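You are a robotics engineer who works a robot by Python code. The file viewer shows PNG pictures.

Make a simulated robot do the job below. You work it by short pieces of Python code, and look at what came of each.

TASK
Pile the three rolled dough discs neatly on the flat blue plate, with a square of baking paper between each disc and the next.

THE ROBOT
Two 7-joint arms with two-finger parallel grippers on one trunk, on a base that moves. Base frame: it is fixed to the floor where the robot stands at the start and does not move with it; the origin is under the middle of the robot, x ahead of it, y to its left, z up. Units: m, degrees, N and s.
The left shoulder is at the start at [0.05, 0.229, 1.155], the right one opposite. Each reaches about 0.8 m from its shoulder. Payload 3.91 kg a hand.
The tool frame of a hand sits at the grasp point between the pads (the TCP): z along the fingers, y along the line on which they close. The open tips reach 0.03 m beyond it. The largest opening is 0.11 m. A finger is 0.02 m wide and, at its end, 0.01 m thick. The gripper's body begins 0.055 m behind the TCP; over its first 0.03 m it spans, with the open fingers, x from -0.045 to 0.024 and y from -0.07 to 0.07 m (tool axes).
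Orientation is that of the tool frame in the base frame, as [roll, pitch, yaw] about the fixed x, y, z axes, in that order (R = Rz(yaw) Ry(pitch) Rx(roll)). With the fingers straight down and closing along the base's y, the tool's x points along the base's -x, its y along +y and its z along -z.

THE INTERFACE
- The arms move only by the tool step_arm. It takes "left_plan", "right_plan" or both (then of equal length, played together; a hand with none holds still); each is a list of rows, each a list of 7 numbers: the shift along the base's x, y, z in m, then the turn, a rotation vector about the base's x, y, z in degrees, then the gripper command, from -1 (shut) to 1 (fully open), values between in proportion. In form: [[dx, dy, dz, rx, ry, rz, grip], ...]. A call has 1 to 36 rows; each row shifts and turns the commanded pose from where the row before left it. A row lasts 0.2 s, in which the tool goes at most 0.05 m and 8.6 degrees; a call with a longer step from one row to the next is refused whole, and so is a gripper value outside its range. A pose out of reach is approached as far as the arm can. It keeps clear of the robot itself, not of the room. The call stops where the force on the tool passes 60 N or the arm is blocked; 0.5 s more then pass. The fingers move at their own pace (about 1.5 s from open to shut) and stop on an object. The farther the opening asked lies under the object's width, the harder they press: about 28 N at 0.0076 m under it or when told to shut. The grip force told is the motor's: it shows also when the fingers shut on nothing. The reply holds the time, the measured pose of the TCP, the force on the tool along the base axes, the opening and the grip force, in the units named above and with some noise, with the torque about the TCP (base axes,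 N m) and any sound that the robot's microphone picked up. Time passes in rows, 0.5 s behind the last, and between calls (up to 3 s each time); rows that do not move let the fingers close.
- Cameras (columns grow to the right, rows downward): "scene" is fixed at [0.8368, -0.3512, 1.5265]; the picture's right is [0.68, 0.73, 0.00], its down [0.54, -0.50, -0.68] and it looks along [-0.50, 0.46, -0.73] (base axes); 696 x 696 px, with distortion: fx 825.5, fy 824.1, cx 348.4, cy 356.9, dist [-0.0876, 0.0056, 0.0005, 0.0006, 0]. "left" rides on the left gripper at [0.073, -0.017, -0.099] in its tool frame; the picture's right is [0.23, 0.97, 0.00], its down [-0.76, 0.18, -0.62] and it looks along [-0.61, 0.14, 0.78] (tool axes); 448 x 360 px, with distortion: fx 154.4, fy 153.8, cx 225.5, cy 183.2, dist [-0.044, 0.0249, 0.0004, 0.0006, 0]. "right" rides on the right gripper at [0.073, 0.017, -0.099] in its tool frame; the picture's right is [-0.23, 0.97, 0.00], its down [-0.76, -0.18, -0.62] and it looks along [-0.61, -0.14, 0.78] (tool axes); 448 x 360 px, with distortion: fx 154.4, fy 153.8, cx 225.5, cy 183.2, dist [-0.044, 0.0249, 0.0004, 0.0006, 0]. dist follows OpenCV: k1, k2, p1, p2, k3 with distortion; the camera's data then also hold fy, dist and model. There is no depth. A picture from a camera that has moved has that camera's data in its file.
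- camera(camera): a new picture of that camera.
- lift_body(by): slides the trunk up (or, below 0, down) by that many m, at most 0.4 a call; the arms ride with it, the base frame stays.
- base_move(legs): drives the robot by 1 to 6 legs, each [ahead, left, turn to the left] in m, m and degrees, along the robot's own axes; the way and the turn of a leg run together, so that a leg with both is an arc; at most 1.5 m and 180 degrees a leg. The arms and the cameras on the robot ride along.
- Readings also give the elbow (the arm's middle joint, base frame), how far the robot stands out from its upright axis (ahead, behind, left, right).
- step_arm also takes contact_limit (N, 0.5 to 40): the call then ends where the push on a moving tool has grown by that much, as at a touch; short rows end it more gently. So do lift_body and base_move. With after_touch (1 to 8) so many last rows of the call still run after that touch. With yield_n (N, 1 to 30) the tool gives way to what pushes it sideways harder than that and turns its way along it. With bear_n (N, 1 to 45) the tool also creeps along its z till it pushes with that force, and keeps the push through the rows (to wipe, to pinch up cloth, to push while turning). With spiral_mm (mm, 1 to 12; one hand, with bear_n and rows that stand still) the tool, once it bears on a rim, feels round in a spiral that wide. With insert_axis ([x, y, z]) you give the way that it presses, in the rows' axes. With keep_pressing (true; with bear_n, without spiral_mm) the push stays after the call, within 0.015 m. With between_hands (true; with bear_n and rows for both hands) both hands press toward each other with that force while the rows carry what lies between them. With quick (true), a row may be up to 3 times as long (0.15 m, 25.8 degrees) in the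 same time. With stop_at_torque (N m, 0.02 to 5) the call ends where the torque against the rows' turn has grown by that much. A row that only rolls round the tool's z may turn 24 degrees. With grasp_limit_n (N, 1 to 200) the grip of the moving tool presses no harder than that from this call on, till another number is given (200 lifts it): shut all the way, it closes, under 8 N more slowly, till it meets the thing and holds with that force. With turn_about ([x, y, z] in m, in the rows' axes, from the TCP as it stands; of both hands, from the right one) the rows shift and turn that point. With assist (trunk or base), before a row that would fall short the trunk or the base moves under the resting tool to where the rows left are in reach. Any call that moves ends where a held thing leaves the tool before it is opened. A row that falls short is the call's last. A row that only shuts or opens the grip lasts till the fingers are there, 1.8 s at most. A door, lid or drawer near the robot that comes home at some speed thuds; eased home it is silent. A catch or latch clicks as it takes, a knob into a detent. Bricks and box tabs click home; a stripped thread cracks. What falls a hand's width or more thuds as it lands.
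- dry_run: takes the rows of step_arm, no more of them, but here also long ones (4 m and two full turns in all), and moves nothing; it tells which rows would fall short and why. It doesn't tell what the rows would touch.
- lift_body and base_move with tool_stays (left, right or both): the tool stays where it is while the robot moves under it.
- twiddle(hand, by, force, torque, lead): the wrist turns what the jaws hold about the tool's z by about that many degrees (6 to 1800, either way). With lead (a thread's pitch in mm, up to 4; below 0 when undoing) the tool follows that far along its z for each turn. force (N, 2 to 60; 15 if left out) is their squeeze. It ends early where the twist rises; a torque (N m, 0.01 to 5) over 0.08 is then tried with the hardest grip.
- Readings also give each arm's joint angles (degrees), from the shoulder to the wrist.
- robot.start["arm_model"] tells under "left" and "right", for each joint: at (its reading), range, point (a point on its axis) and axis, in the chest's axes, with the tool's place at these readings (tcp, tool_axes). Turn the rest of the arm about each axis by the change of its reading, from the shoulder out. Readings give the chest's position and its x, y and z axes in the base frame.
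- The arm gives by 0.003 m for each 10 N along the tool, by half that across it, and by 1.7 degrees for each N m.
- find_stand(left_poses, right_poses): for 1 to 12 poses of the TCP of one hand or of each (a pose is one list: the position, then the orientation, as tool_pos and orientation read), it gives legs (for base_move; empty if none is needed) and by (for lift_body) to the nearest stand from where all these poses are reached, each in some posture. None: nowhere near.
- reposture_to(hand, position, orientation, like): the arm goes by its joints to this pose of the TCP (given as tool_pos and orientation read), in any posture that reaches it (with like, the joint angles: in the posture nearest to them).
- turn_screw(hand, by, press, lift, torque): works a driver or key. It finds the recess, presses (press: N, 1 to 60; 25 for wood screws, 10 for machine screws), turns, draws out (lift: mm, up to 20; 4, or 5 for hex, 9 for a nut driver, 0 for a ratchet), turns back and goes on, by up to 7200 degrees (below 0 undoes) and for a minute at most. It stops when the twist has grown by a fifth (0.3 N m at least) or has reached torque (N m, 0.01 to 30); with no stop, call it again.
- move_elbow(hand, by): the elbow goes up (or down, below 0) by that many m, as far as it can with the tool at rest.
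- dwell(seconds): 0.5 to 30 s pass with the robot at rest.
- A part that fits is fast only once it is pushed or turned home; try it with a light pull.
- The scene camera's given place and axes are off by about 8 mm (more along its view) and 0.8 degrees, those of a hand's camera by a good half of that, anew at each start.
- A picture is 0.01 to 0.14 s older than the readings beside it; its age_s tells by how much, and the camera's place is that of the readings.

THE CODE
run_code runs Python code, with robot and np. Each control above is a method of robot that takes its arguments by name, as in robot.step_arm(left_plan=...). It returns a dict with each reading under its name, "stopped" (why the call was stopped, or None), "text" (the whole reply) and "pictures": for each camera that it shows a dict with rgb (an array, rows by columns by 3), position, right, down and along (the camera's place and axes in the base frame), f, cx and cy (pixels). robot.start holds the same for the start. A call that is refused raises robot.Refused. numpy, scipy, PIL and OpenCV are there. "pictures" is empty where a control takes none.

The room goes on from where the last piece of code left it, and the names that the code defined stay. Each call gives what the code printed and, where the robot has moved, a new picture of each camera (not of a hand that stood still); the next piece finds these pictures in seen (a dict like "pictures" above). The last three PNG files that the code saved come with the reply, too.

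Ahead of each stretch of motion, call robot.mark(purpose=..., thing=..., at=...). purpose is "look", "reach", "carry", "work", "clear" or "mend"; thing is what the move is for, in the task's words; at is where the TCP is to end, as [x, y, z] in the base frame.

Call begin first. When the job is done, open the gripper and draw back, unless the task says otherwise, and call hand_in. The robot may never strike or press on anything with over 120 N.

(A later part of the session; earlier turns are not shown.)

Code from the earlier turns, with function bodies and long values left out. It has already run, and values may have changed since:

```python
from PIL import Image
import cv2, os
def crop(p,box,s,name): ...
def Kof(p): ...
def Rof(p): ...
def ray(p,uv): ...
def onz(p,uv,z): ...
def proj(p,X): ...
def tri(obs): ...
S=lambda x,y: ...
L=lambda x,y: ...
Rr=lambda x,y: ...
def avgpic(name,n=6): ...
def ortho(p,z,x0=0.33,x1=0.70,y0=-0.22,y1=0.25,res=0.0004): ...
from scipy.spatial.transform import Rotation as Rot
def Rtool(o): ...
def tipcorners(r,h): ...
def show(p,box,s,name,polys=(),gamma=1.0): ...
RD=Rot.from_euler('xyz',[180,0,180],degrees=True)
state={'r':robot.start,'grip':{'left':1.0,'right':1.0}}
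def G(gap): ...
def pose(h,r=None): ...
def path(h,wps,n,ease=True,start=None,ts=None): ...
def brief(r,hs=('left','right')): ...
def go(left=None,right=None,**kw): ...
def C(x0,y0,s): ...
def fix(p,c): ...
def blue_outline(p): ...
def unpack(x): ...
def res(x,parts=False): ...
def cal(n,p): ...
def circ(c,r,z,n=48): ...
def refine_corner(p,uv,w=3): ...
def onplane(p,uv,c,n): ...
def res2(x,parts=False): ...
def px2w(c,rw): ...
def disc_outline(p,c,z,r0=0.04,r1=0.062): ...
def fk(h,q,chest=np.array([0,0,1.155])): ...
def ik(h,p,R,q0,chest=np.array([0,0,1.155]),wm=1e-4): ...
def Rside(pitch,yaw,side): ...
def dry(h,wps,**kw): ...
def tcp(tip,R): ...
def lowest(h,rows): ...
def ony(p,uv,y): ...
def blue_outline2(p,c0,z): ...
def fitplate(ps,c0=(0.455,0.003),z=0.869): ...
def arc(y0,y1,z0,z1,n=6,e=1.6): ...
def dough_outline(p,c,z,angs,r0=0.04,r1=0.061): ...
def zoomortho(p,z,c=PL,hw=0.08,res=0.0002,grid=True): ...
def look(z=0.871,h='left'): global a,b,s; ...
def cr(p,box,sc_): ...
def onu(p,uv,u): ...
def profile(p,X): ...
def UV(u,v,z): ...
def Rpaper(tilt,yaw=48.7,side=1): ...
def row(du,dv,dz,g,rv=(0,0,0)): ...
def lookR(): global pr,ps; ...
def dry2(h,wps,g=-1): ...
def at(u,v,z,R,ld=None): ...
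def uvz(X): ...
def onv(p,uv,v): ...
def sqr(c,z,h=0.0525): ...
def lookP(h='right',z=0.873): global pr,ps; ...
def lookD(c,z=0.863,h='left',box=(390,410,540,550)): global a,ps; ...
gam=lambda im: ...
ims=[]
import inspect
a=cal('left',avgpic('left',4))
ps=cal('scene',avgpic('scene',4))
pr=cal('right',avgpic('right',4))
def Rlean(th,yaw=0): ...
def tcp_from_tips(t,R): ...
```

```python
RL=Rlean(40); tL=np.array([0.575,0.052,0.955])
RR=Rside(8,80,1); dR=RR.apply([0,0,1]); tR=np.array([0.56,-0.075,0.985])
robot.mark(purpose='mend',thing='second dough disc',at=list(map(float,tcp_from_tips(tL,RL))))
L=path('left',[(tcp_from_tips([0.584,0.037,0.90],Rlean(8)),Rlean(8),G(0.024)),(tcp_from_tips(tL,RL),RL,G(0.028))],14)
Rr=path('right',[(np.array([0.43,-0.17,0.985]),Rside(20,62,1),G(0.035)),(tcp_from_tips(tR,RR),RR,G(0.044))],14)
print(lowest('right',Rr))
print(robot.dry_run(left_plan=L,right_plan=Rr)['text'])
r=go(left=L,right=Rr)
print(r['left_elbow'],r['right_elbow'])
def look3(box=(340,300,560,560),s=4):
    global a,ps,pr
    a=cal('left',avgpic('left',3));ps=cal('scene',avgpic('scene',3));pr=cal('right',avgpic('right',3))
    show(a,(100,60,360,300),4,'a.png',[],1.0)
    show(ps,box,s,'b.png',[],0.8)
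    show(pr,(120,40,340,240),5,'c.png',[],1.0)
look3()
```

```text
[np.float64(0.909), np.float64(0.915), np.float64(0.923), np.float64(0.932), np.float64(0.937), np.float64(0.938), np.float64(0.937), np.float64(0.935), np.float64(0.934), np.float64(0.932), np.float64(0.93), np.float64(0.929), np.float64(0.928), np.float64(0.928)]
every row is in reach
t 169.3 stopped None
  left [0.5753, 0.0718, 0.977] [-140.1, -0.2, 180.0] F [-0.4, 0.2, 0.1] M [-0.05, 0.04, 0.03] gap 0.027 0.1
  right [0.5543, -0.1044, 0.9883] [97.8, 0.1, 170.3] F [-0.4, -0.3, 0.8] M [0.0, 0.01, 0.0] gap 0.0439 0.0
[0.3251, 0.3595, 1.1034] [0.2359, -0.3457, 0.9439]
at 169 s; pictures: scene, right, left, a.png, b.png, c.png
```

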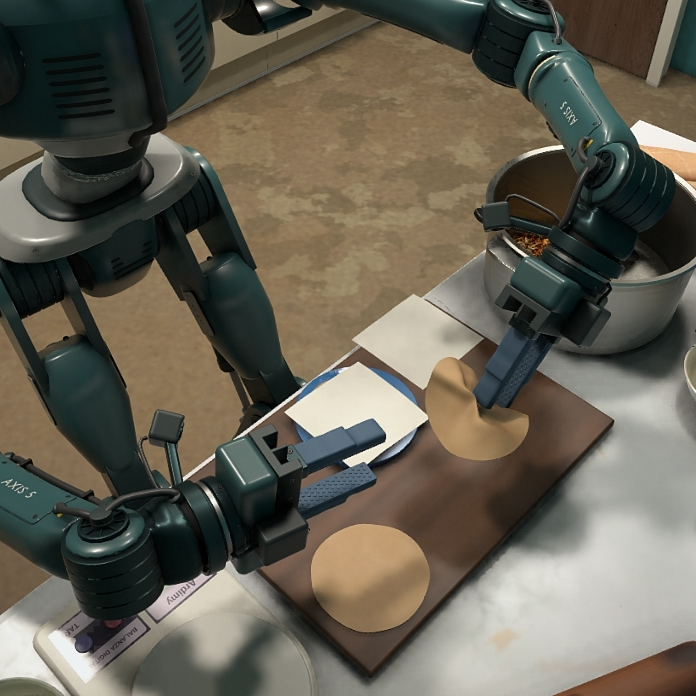

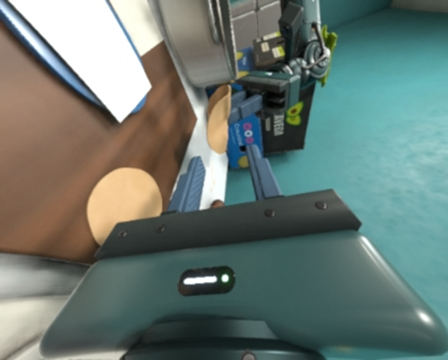

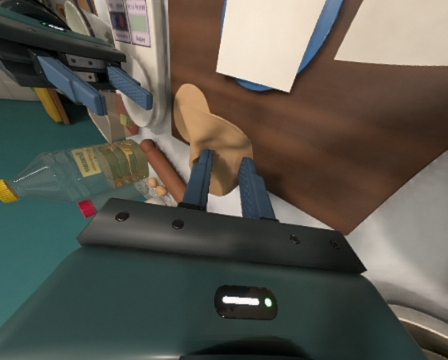

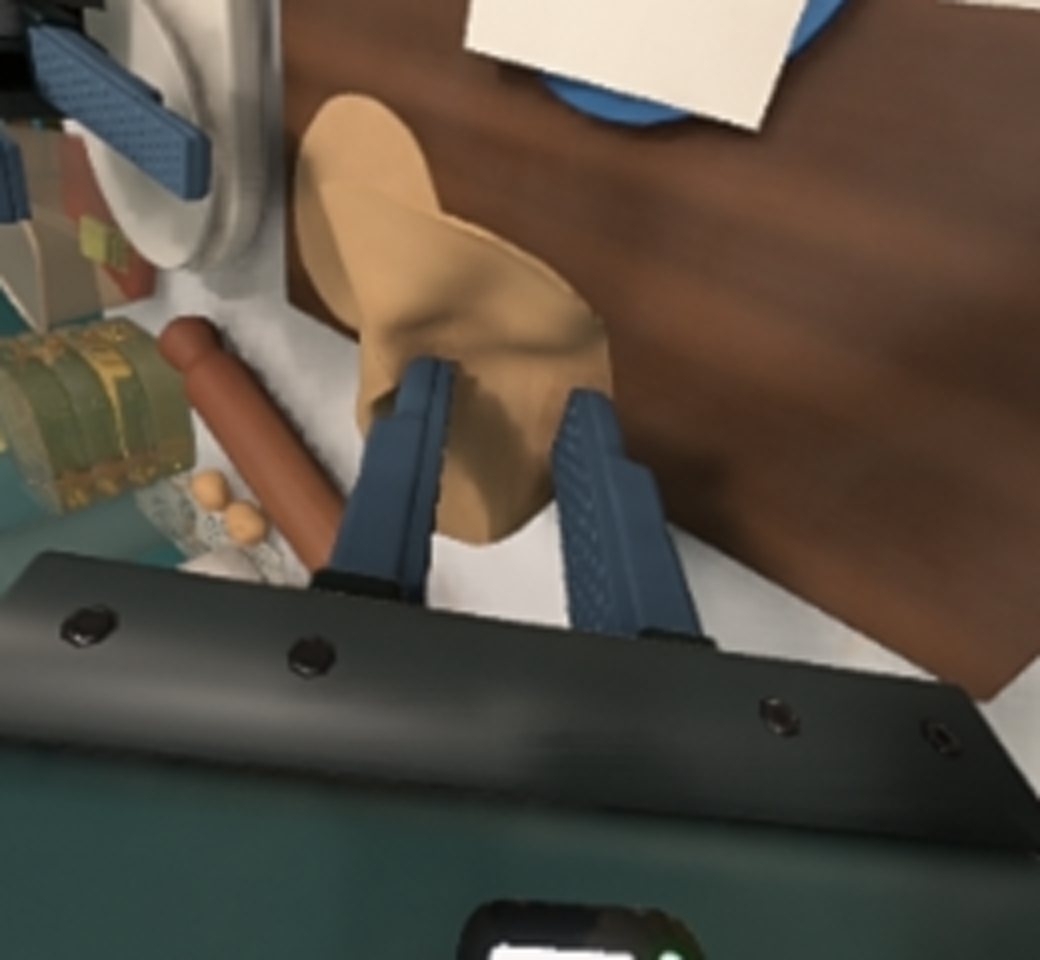

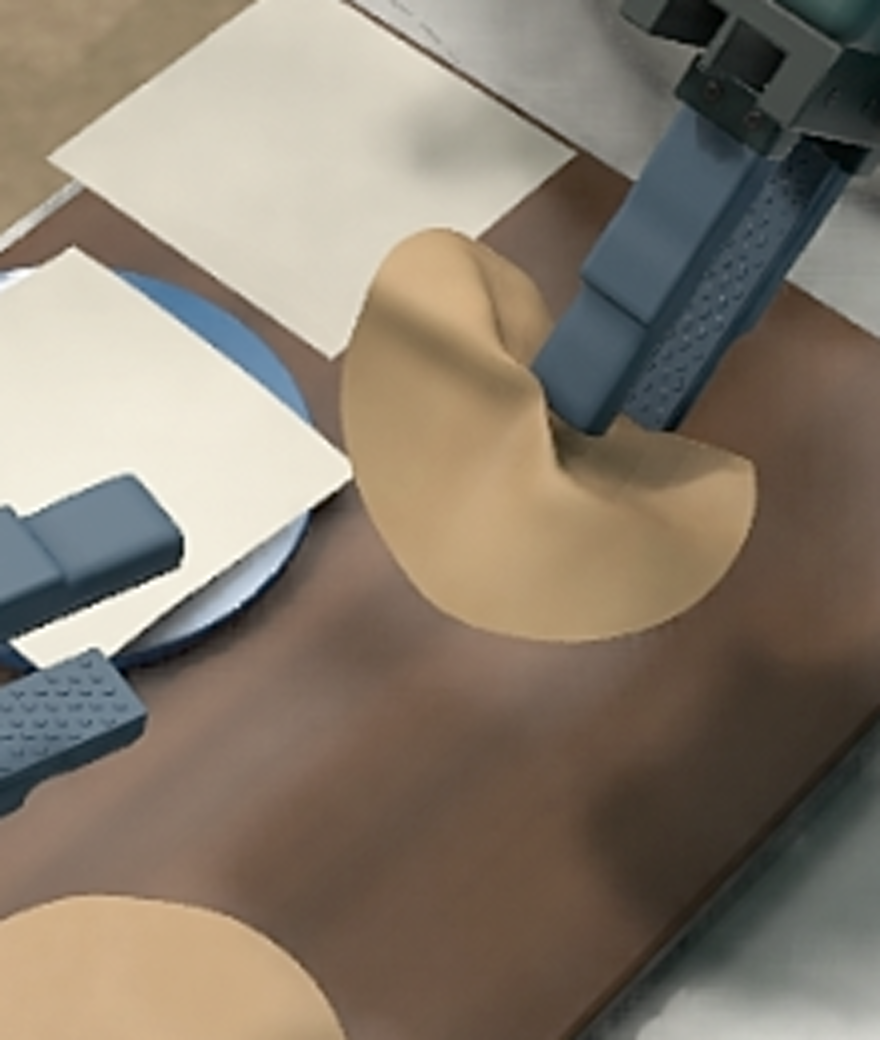

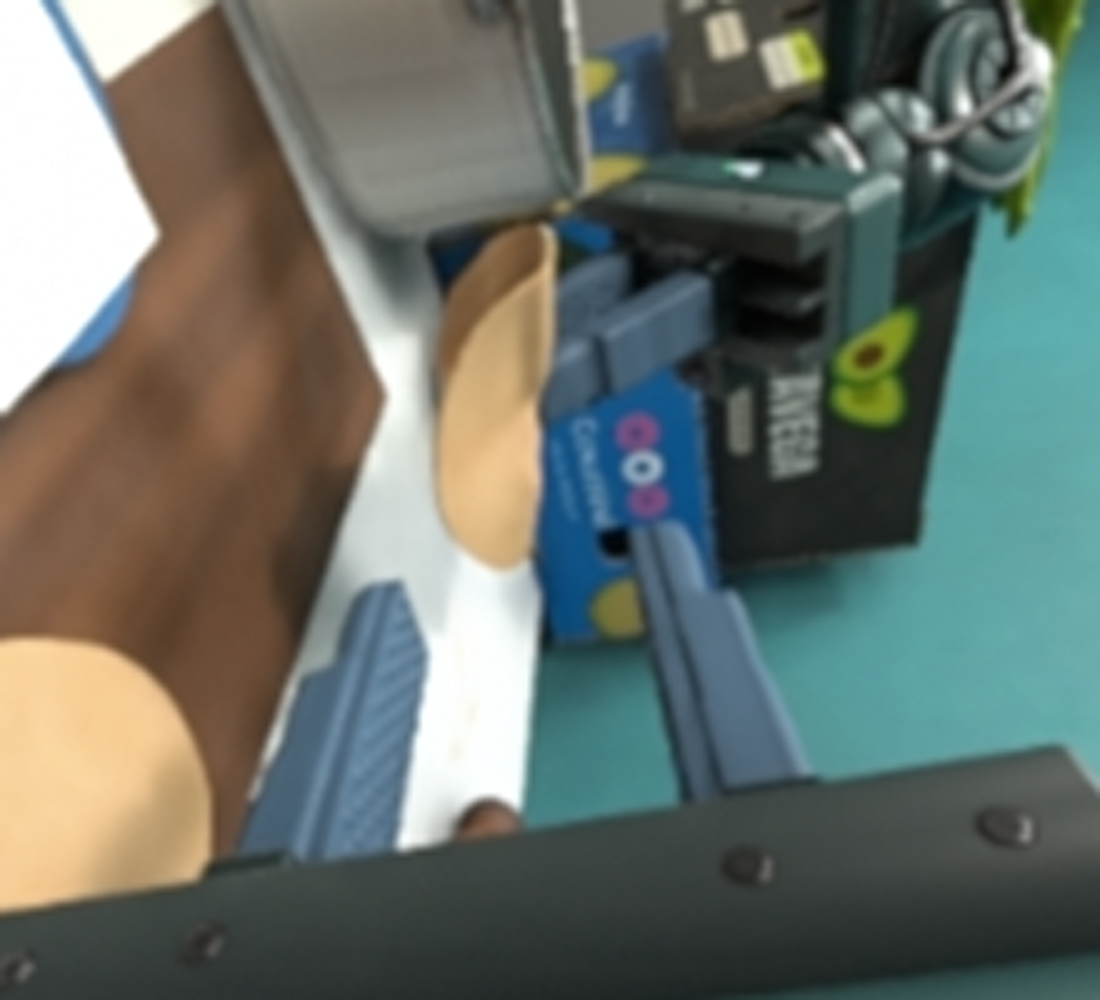

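```python
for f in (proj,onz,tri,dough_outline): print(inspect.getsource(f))
def ray(p,uv):
    X=onz(p,np.array([uv],float),0.9)[0]; d=X-np.array(p['position']); return np.array(p['position']),d/np.linalg.norm(d)
spts=np.array([(440,228),(385,255),(352,330),(341,400),(358,480),(385,540),(430,603),(490,631),(565,641),(640,630),(700,601),(745,548),(756,485)])
suv=(spts+.5)/4-.5+[340,300]
im=cv2.resize(pr['rgb'][70:170,180:260],None,fx=10,fy=10,interpolation=cv2.INTER_CUBIC).copy()
for i,uv in enumerate(suv):
    for z in np.arange(0.93,0.991,0.005):
        X=onz(ps,np.array([uv]),z)
        q=(proj(pr,X)[0]-[180,70]+.5)*10-.5
        cv2.circle(im,tuple(int(v) for v in q),4 if abs(z-0.95)<1e-4 else 2,(255,0,0) if i%2 else (0,255,0),-1)
    cv2.putText(im,str(i),tuple(int(v) for v in q),0,0.6,(255,255,255),2)
Image.fromarray(im).save('a.png')
```

```text
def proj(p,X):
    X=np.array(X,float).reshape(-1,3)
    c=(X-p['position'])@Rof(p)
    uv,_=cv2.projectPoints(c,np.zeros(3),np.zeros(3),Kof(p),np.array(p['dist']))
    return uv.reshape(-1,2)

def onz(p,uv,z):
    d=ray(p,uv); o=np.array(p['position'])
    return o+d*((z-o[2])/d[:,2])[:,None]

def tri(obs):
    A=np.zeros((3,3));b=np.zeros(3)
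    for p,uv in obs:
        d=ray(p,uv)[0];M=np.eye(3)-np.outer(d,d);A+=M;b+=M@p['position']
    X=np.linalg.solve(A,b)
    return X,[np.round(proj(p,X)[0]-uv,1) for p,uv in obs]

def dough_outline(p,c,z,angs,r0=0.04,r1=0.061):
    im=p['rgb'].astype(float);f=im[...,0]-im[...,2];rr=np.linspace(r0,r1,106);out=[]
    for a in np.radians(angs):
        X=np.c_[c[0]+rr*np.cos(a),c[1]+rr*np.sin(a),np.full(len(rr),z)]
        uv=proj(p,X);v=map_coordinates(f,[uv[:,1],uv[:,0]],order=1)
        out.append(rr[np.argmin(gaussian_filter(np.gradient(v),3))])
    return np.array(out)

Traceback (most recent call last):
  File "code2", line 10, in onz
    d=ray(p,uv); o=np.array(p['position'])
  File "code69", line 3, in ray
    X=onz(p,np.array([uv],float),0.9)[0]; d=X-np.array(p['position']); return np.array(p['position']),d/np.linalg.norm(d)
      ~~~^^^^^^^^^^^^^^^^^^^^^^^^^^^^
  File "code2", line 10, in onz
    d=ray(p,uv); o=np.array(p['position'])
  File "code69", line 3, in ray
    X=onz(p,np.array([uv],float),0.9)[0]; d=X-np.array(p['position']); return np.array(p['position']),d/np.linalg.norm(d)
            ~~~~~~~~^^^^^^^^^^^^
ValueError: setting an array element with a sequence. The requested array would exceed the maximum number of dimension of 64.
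at 169 s; pictures: none, as the robot has not moved
```

```python
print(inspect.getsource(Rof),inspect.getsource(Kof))
def ray(p,uv):
    uv=np.array(uv,float).reshape(-1,1,2)
    n=cv2.undistortPointsIter(uv,Kof(p),np.array(p['dist'],float),None,None,(cv2.TERM_CRITERIA_COUNT|cv2.TERM_CRITERIA_EPS,50,1e-9)).reshape(-1,2) if hasattr(cv2,'undistortPointsIter') else cv2.undistortPoints(uv,Kof(p),np.array(p['dist'],float)).reshape(-1,2)
    d=np.c_[n,np.ones(len(n))]@np.linalg.inv(Rof(p))
    return d/np.linalg.norm(d,axis=1)[:,None]
X=np.array([[0.5,0.02,0.9],[0.6,-0.1,0.9]])
print(onz(ps,proj(ps,X),0.9),onz(pr,proj(pr,X),0.9))
im=cv2.resize(pr['rgb'][70:170,180:260],None,fx=10,fy=10,interpolation=cv2.INTER_CUBIC).copy()
for i,uv in enumerate(suv):
    for z in np.arange(0.93,0.991,0.005):
        X=onz(ps,np.array([uv]),z)
        q=(proj(pr,X)[0]-[180,70]+.5)*10-.5
        cv2.circle(im,tuple(int(v) for v in q),4 if abs(z-0.95)<1e-4 else 2,(255,0,0) if i%2 else (0,255,0),-1)
    cv2.putText(im,str(i),tuple(int(v) for v in q),0,0.6,(255,255,255),2)
Image.fromarray(im).save('a.png')
```

```text
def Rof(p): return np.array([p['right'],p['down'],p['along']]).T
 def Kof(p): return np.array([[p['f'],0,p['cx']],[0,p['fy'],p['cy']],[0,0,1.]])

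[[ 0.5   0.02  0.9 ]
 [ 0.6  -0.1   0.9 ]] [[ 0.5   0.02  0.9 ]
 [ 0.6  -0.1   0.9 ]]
at 169 s; pictures: a.png
```

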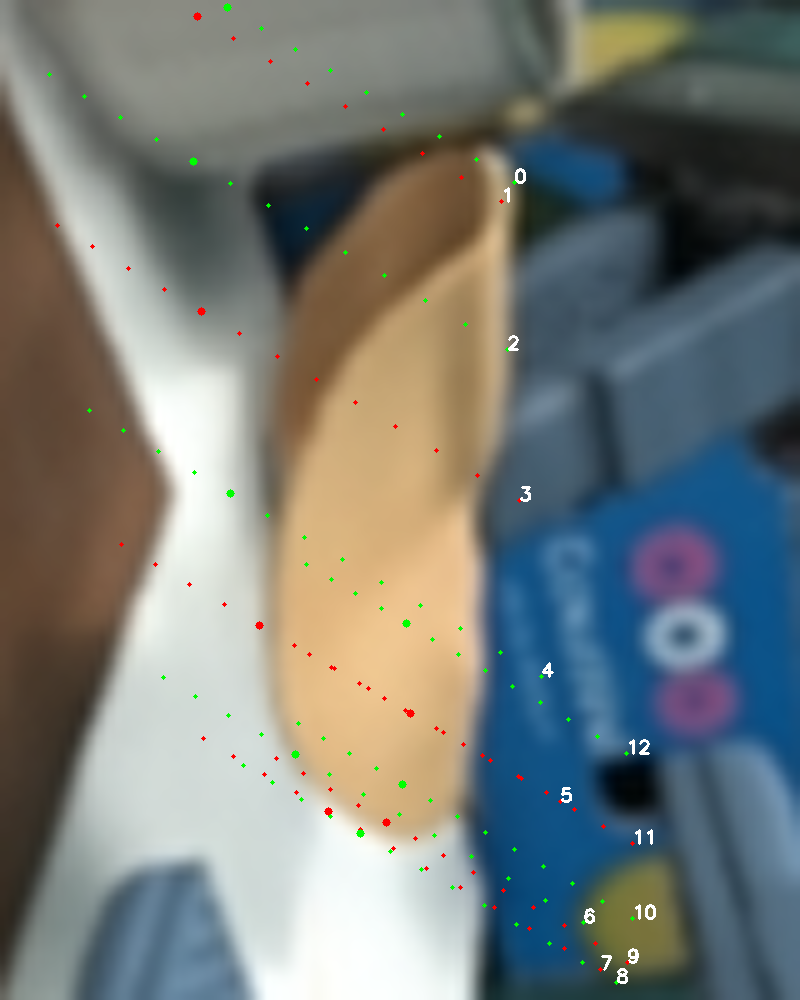

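```python
zs=[0.987,0.988,0.978,0.967,0.957,0.952,0.949,0.950,0.952,0.954,0.955,0.956,0.957]
RIM=np.array([onz(ps,np.array([uv]),z)[0] for uv,z in zip(suv,zs)])
print(RIM.round(4))
p,R=pose('left');print('B tip',p+R.apply([0,-0.0185,0.03]),'A tip',p+R.apply([0,0.0185,0.03]))
print(np.linalg.norm(RIM-(p+R.apply([0,-0.0185,0.03])),axis=1).round(3))
im=cv2.resize(a['rgb'][60:220,150:290],None,fx=6,fy=6,interpolation=cv2.INTER_CUBIC).copy()
for i,X in enumerate(RIM):
    q=(proj(a,X)[0]-[150,60]+.5)*6-.5
    cv2.circle(im,tuple(int(v) for v in q),3,(255,0,0),-1);cv2.putText(im,str(i),tuple(int(v) for v in q),0,0.6,(255,255,255),1)
Image.fromarray(im).save('a.png')
```

```text
[[ 0.5318  0.0437  0.987 ]
 [ 0.5298  0.028   0.988 ]
 [ 0.5346  0.0138  0.978 ]
 [ 0.5411  0.0048  0.967 ]
 [ 0.5541 -0.0023  0.957 ]
 [ 0.5671 -0.0067  0.952 ]
 [ 0.584  -0.01    0.949 ]
 [ 0.5981 -0.0065  0.95  ]
 [ 0.6115  0.0022  0.952 ]
 [ 0.6211  0.0149  0.954 ]
 [ 0.6252  0.0295  0.955 ]
 [ 0.6229  0.047   0.956 ]
 [ 0.6138  0.0615  0.957 ]]
B tip [0.5753 0.0384 0.9659] A tip [0.5752 0.0667 0.9421]
[0.049 0.052 0.049 0.048 0.047 0.048 0.052 0.053 0.053 0.053 0.052 0.049 0.046]
at 169 s; pictures: a.png
```

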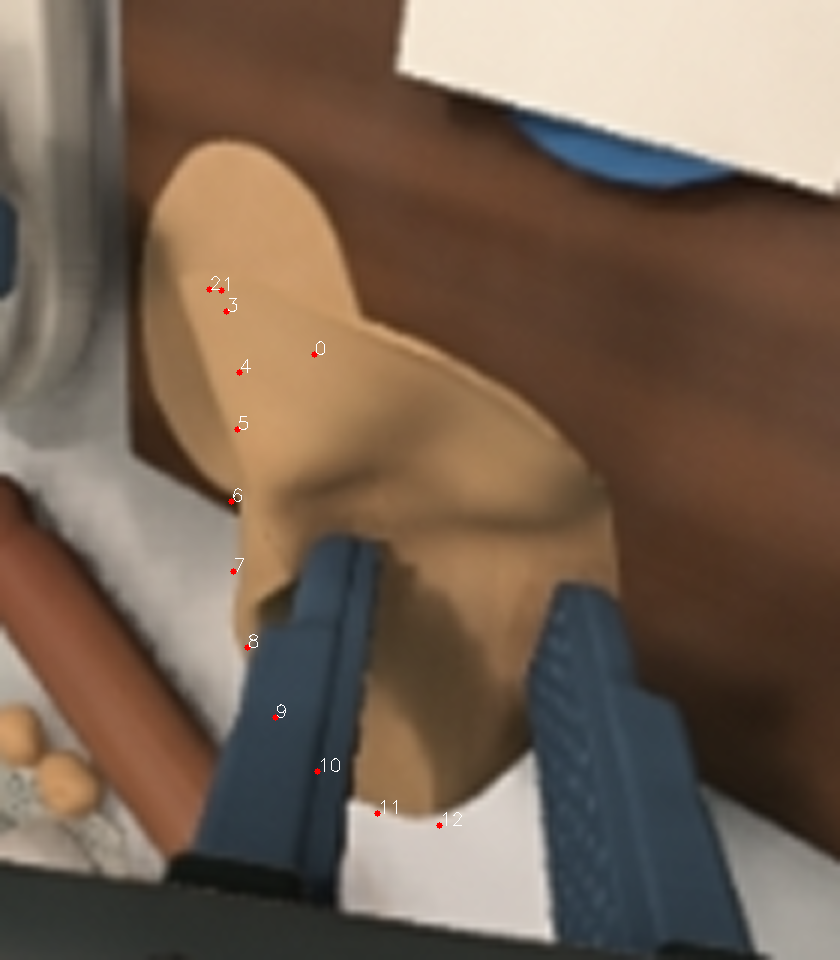

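```python
RL=Rlean(54); Bt=np.array([0.5753,0.0384,0.990])
pLn=Bt-RL.apply([0,-0.0185,0.03])
RR=Rside(0,82,1); tR=np.array([0.571,0.004,0.983])
robot.mark(purpose='mend',thing='second dough disc',at=list(map(float,tcp_from_tips(tR,RR))))
L=path('left',[(pLn,RL,None)],7)+[[0,0,0,0,0,0,state['grip']['left']]]*4
Rr=path('right',[(tcp_from_tips(tR-0.035*RR.apply([0,0,1]),RR),RR,None),(tcp_from_tips(tR,RR),RR,G(0.036))],11)
print(lowest('right',Rr)[-1])
print(robot.dry_run(left_plan=L,right_plan=Rr)['text'])
r=go(left=L,right=Rr)
print(r['left_elbow'],r['right_elbow'])
look3(box=(340,300,560,500))
```

```text
0.913
every row is in reach
t 172.1 stopped None
  left [0.5742, 0.0738, 0.9933] [-126.0, 0.4, -179.8] F [0.3, -0.6, 0.4] M [0.03, -0.01, -0.01] gap 0.027 0.0
  right [0.5665, -0.0251, 0.9835] [90.2, 0.0, 171.8] F [0.3, 0.3, -0.3] M [0.0, 0.03, 0.02] gap 0.0362 0.1
[0.3117, 0.3749, 1.0791] [0.2535, -0.2873, 0.9358]
at 172 s; pictures: scene, right, left, a.png, b.png, c.png
```

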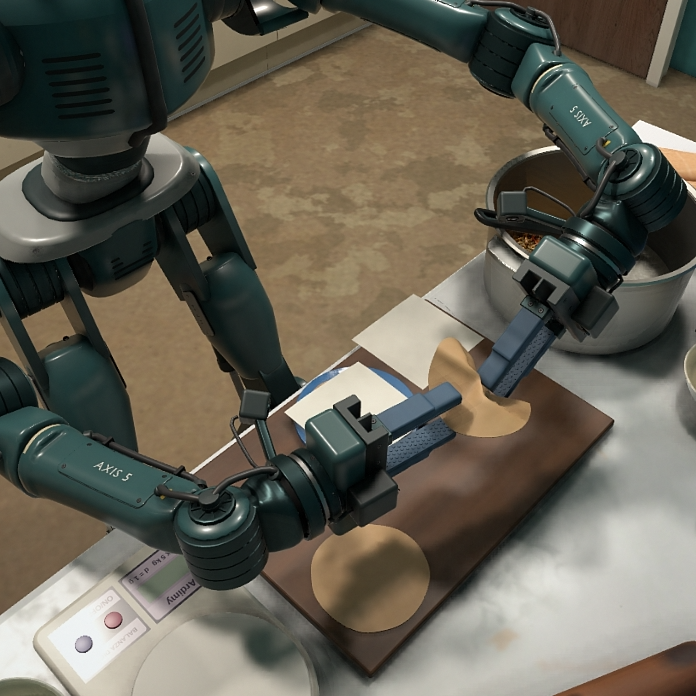

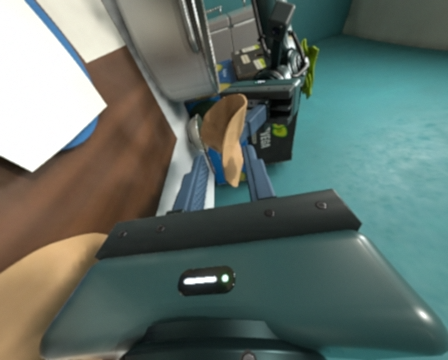

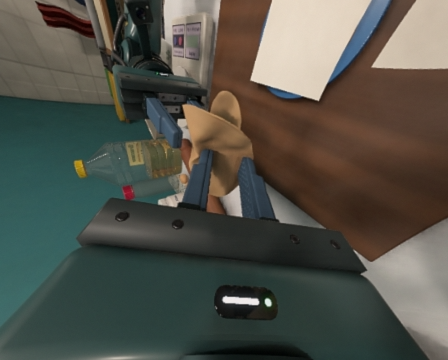

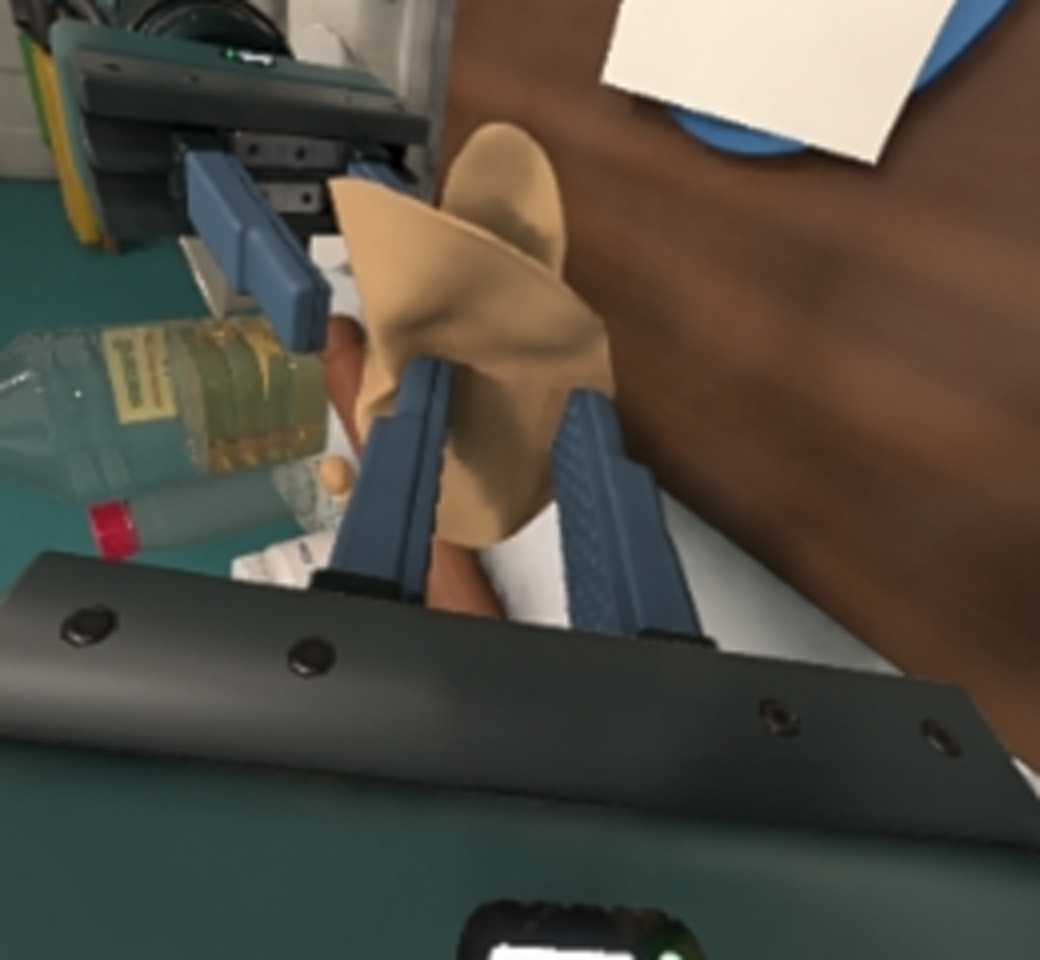

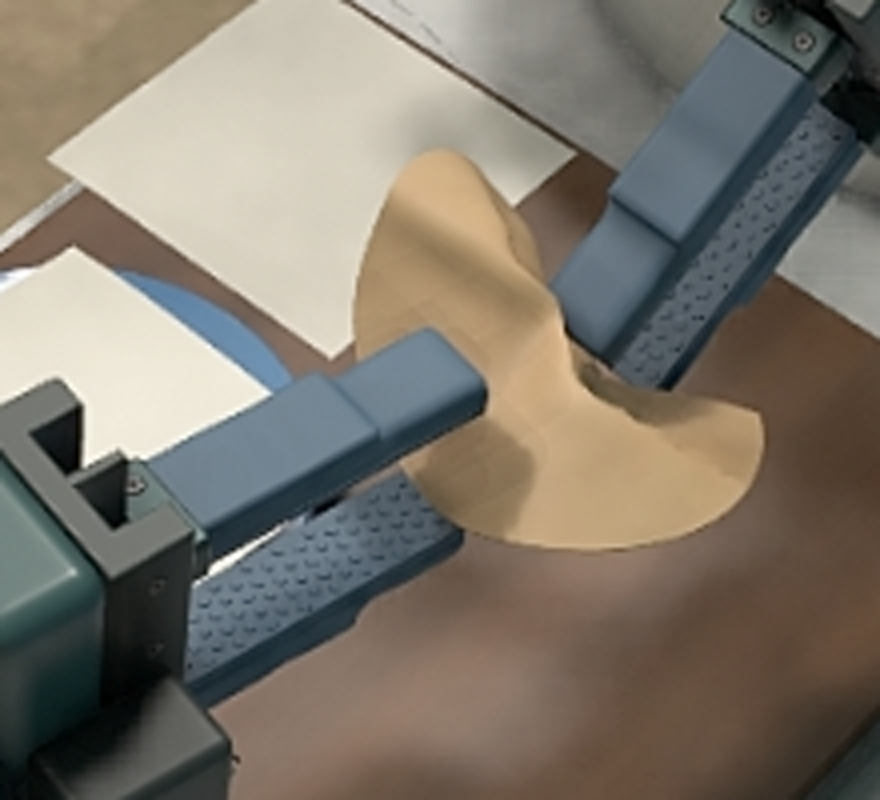

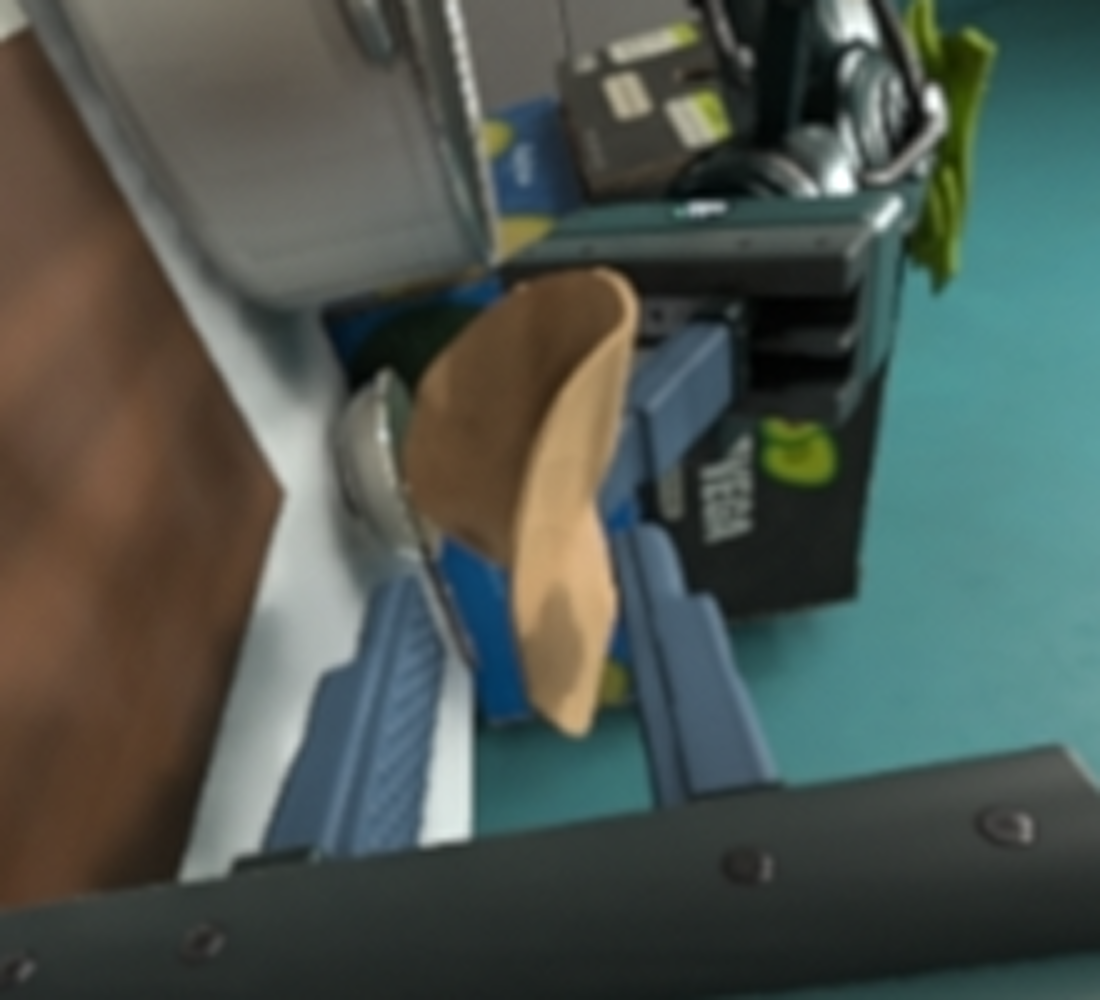

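```python
pts=(np.array([(400,468),(430,503),(462,528),(520,543)])+.5)/4-.5+[340,300]
print(onz(ps,pts,0.983).round(4))
p,R=pose('right');d=R.apply([0,0,1]);print(p+0.03*d)
robot.mark(purpose='mend',thing='second dough disc',at=list(map(float,p+0.005*d+[0,0,0.002])))
rows=path('right',[(p+0.005*d+[0,0,0.002],None,G(0.008))],4)+[[0,0,0,0,0,0,G(0.004)],[0,0,0,0,0,0,-1]]+[[0,0,0,0,0,0,-1]]*3
r=go(right=rows,grasp_limit_n=10)
look3(box=(340,300,560,500))
```

```text
[[ 0.5707 -0.0096  0.983 ]
 [ 0.5813 -0.0117  0.983 ]
 [ 0.5903 -0.0116  0.983 ]
 [ 0.6009 -0.0056  0.983 ]]
[0.5708 0.0046 0.9834]
t 176.2 stopped None
  right [0.5678, -0.0209, 0.9863] [90.2, -0.1, 171.8] F [0.6, -0.1, 0.5] M [-0.02, -0.01, 0.01] gap 0.002 11.0
  ! left_mean force: [-0.3, -0.02, -0.07]
  ! right_mean force: [-0.05, 0.1, 0.26]
at 176 s; pictures: scene, right, a.png, b.png, c.png
```

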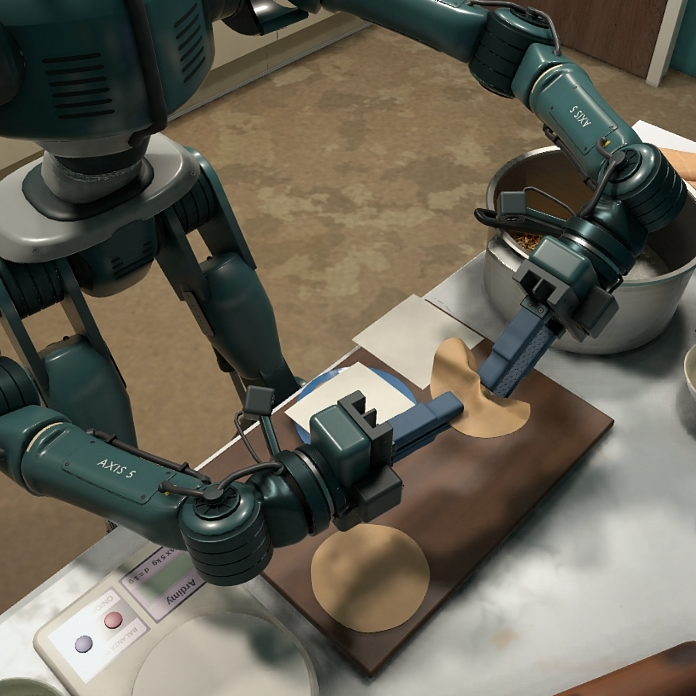

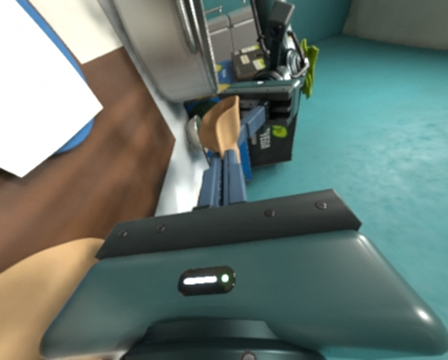

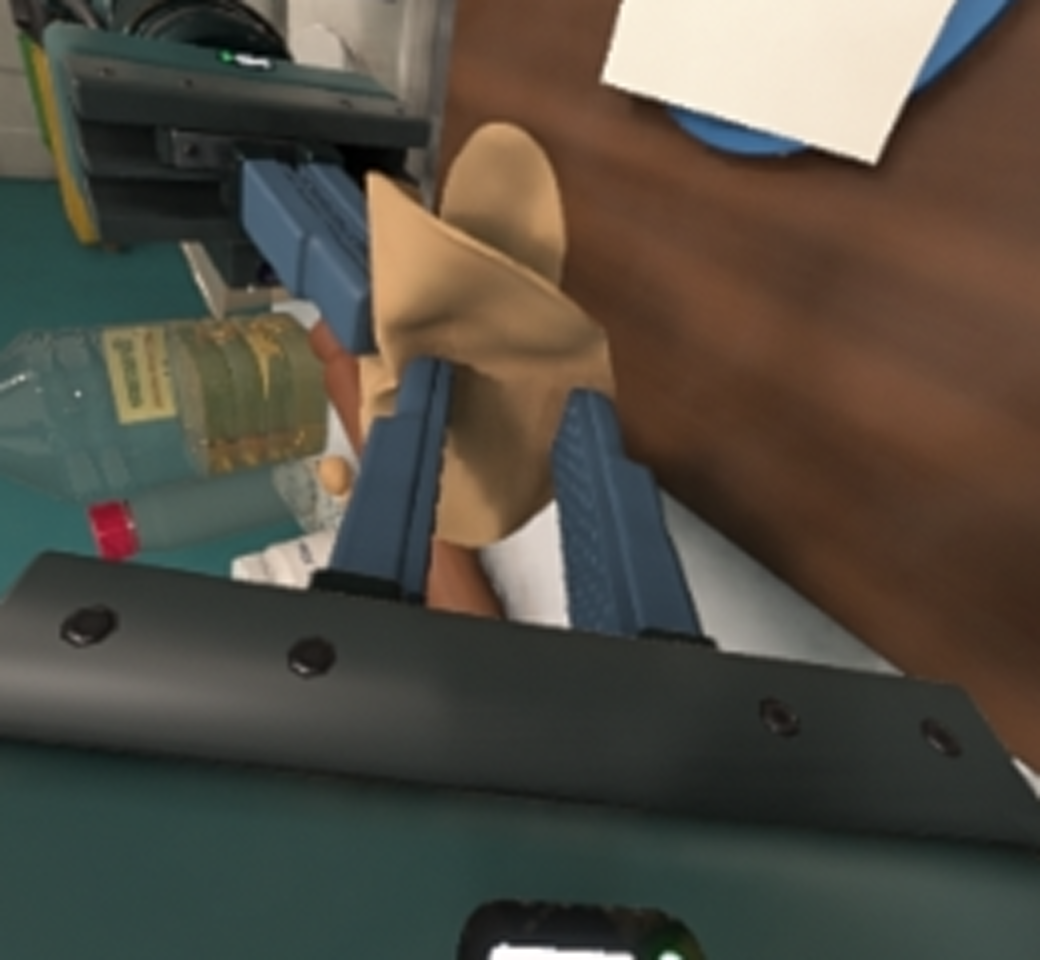

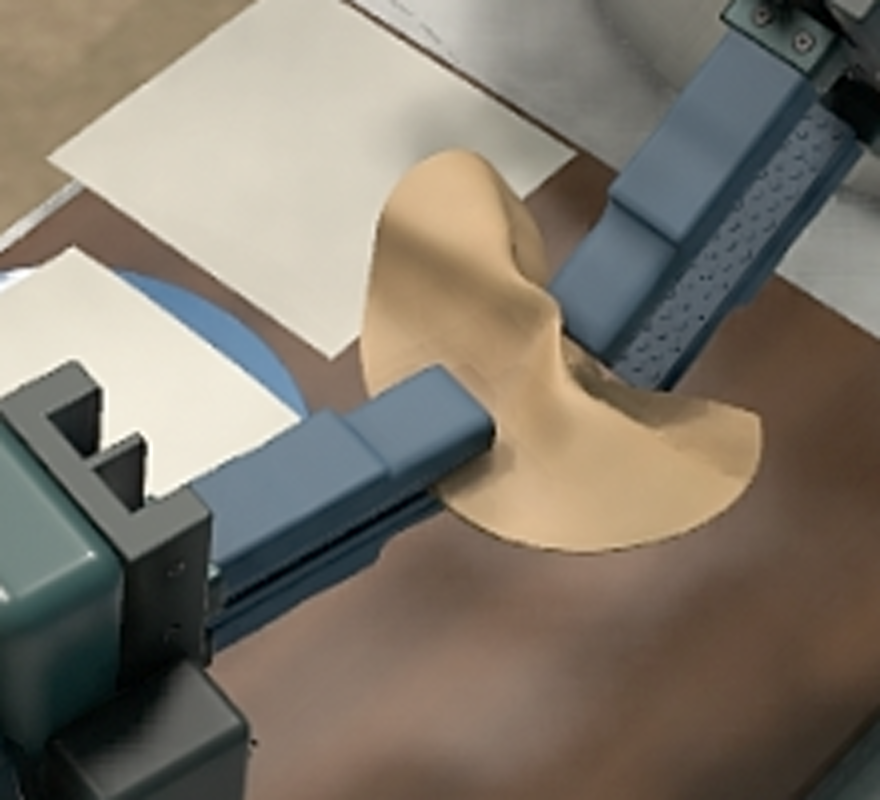

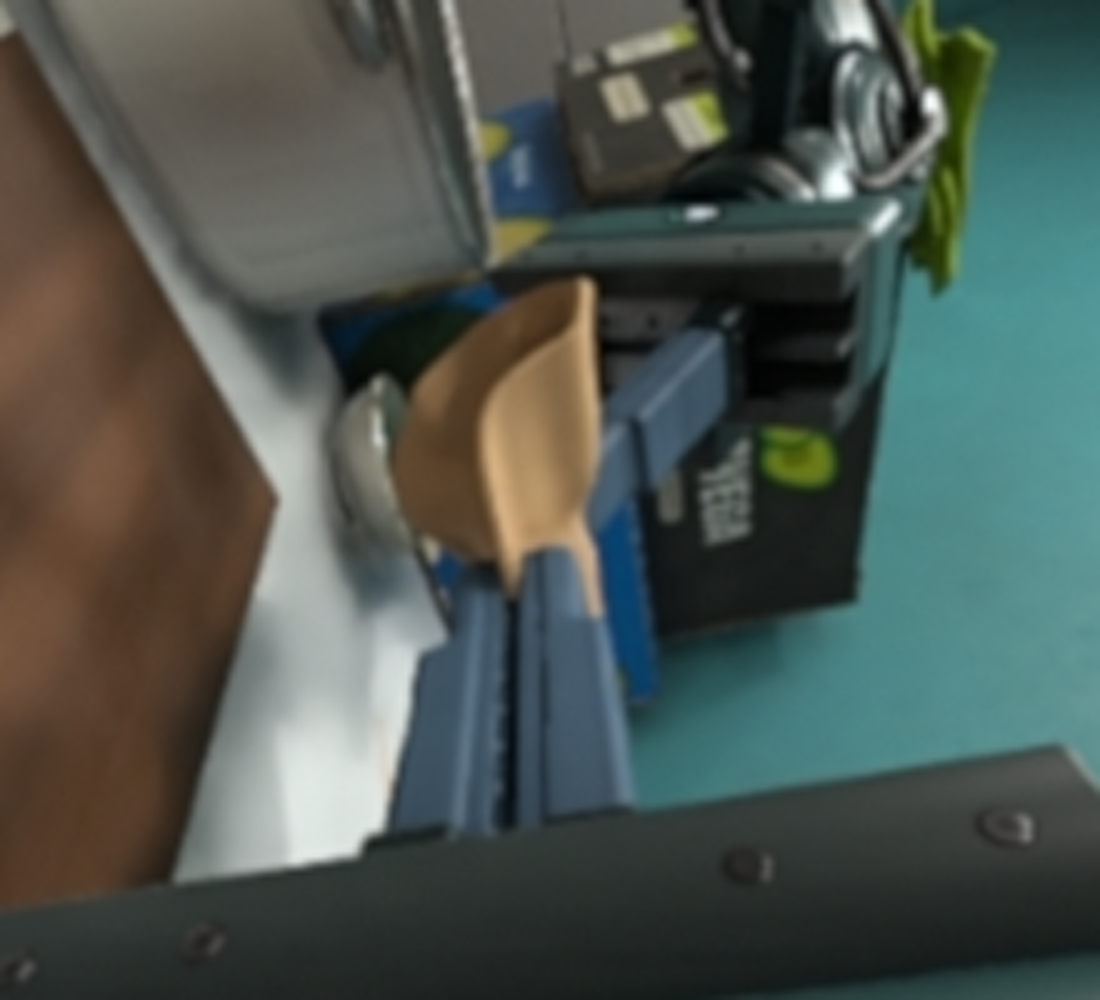

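```python
p,R=pose('left');g=state['grip']['left']
robot.mark(purpose='mend',thing='second dough disc',at=list(map(float,p+[0.001,0.014,-0.002])))
r=go(left=[[0.0001,0.0014,-0.0002,0,0,0,g]]*10,contact_limit=4)
print(r['text'])
rr=robot.dwell(seconds=0.6);print(rr['left_mean force'],rr['right_mean force'],rr['right_finger_gap'])
look3(box=(340,300,560,500))
```

```text
t 178.5 stopped None
  left [0.5757, 0.0874, 0.99] [-126.0, 0.4, -179.8] F [-0.6, -2.2, -0.5] M [0.02, -0.02, 0.02] gap 0.027 0.0
time_s: 178.5
left_tool_pos: [0.5757, 0.0874, 0.99]
left_orientation: [-126.0, 0.4, -179.8]
left_ft_force: [-0.6, -2.2, -0.5]
left_moment: [0.02, -0.02, 0.02]
left_finger_gap: 0.027
left_finger_force: 0.0
left_joint angles: [70.6, 32.3, -65.7, 68.1, -62.7, 69.0, -155.6]
left_elbow: [0.3094, 0.381, 1.0779]
right_tool_pos: [0.5671, -0.0188, 0.9848]
right_orientation: [90.2, -0.1, 171.8]
right_ft_force: [0.1, 3.0, 1.2]
right_moment: [0.0, 0.0, -0.01]
right_finger_gap: 0.002
right_finger_force: 11.6
right_joint angles: [38.8, 12.2, -22.6, 70.6, -72.6, 65.7, -165.2]
right_elbow: [0.2543, -0.2889, 0.9341]
left joints allow a turn about the tool's z of: [20.0, -360.0]
trunk travel left (down, up): [-0.38, 0.123]
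robot x, y, heading: [-0.0025, 0.0017, 0.4]
stands out: [0.62, 0.295, 0.451, 0.351]
chest position: [-0.0006, -0.0006, 1.1598]
chest axes: [[1.0, 0.0, 0.0], [0.0, 1.0, 0.0], [0.0, 0.0, 1.0]]
[-0.36, -2.66, -0.37] [0.5, 2.65, 0.65] 0.002
at 180 s; pictures: scene, left, a.png, b.png, c.png
```

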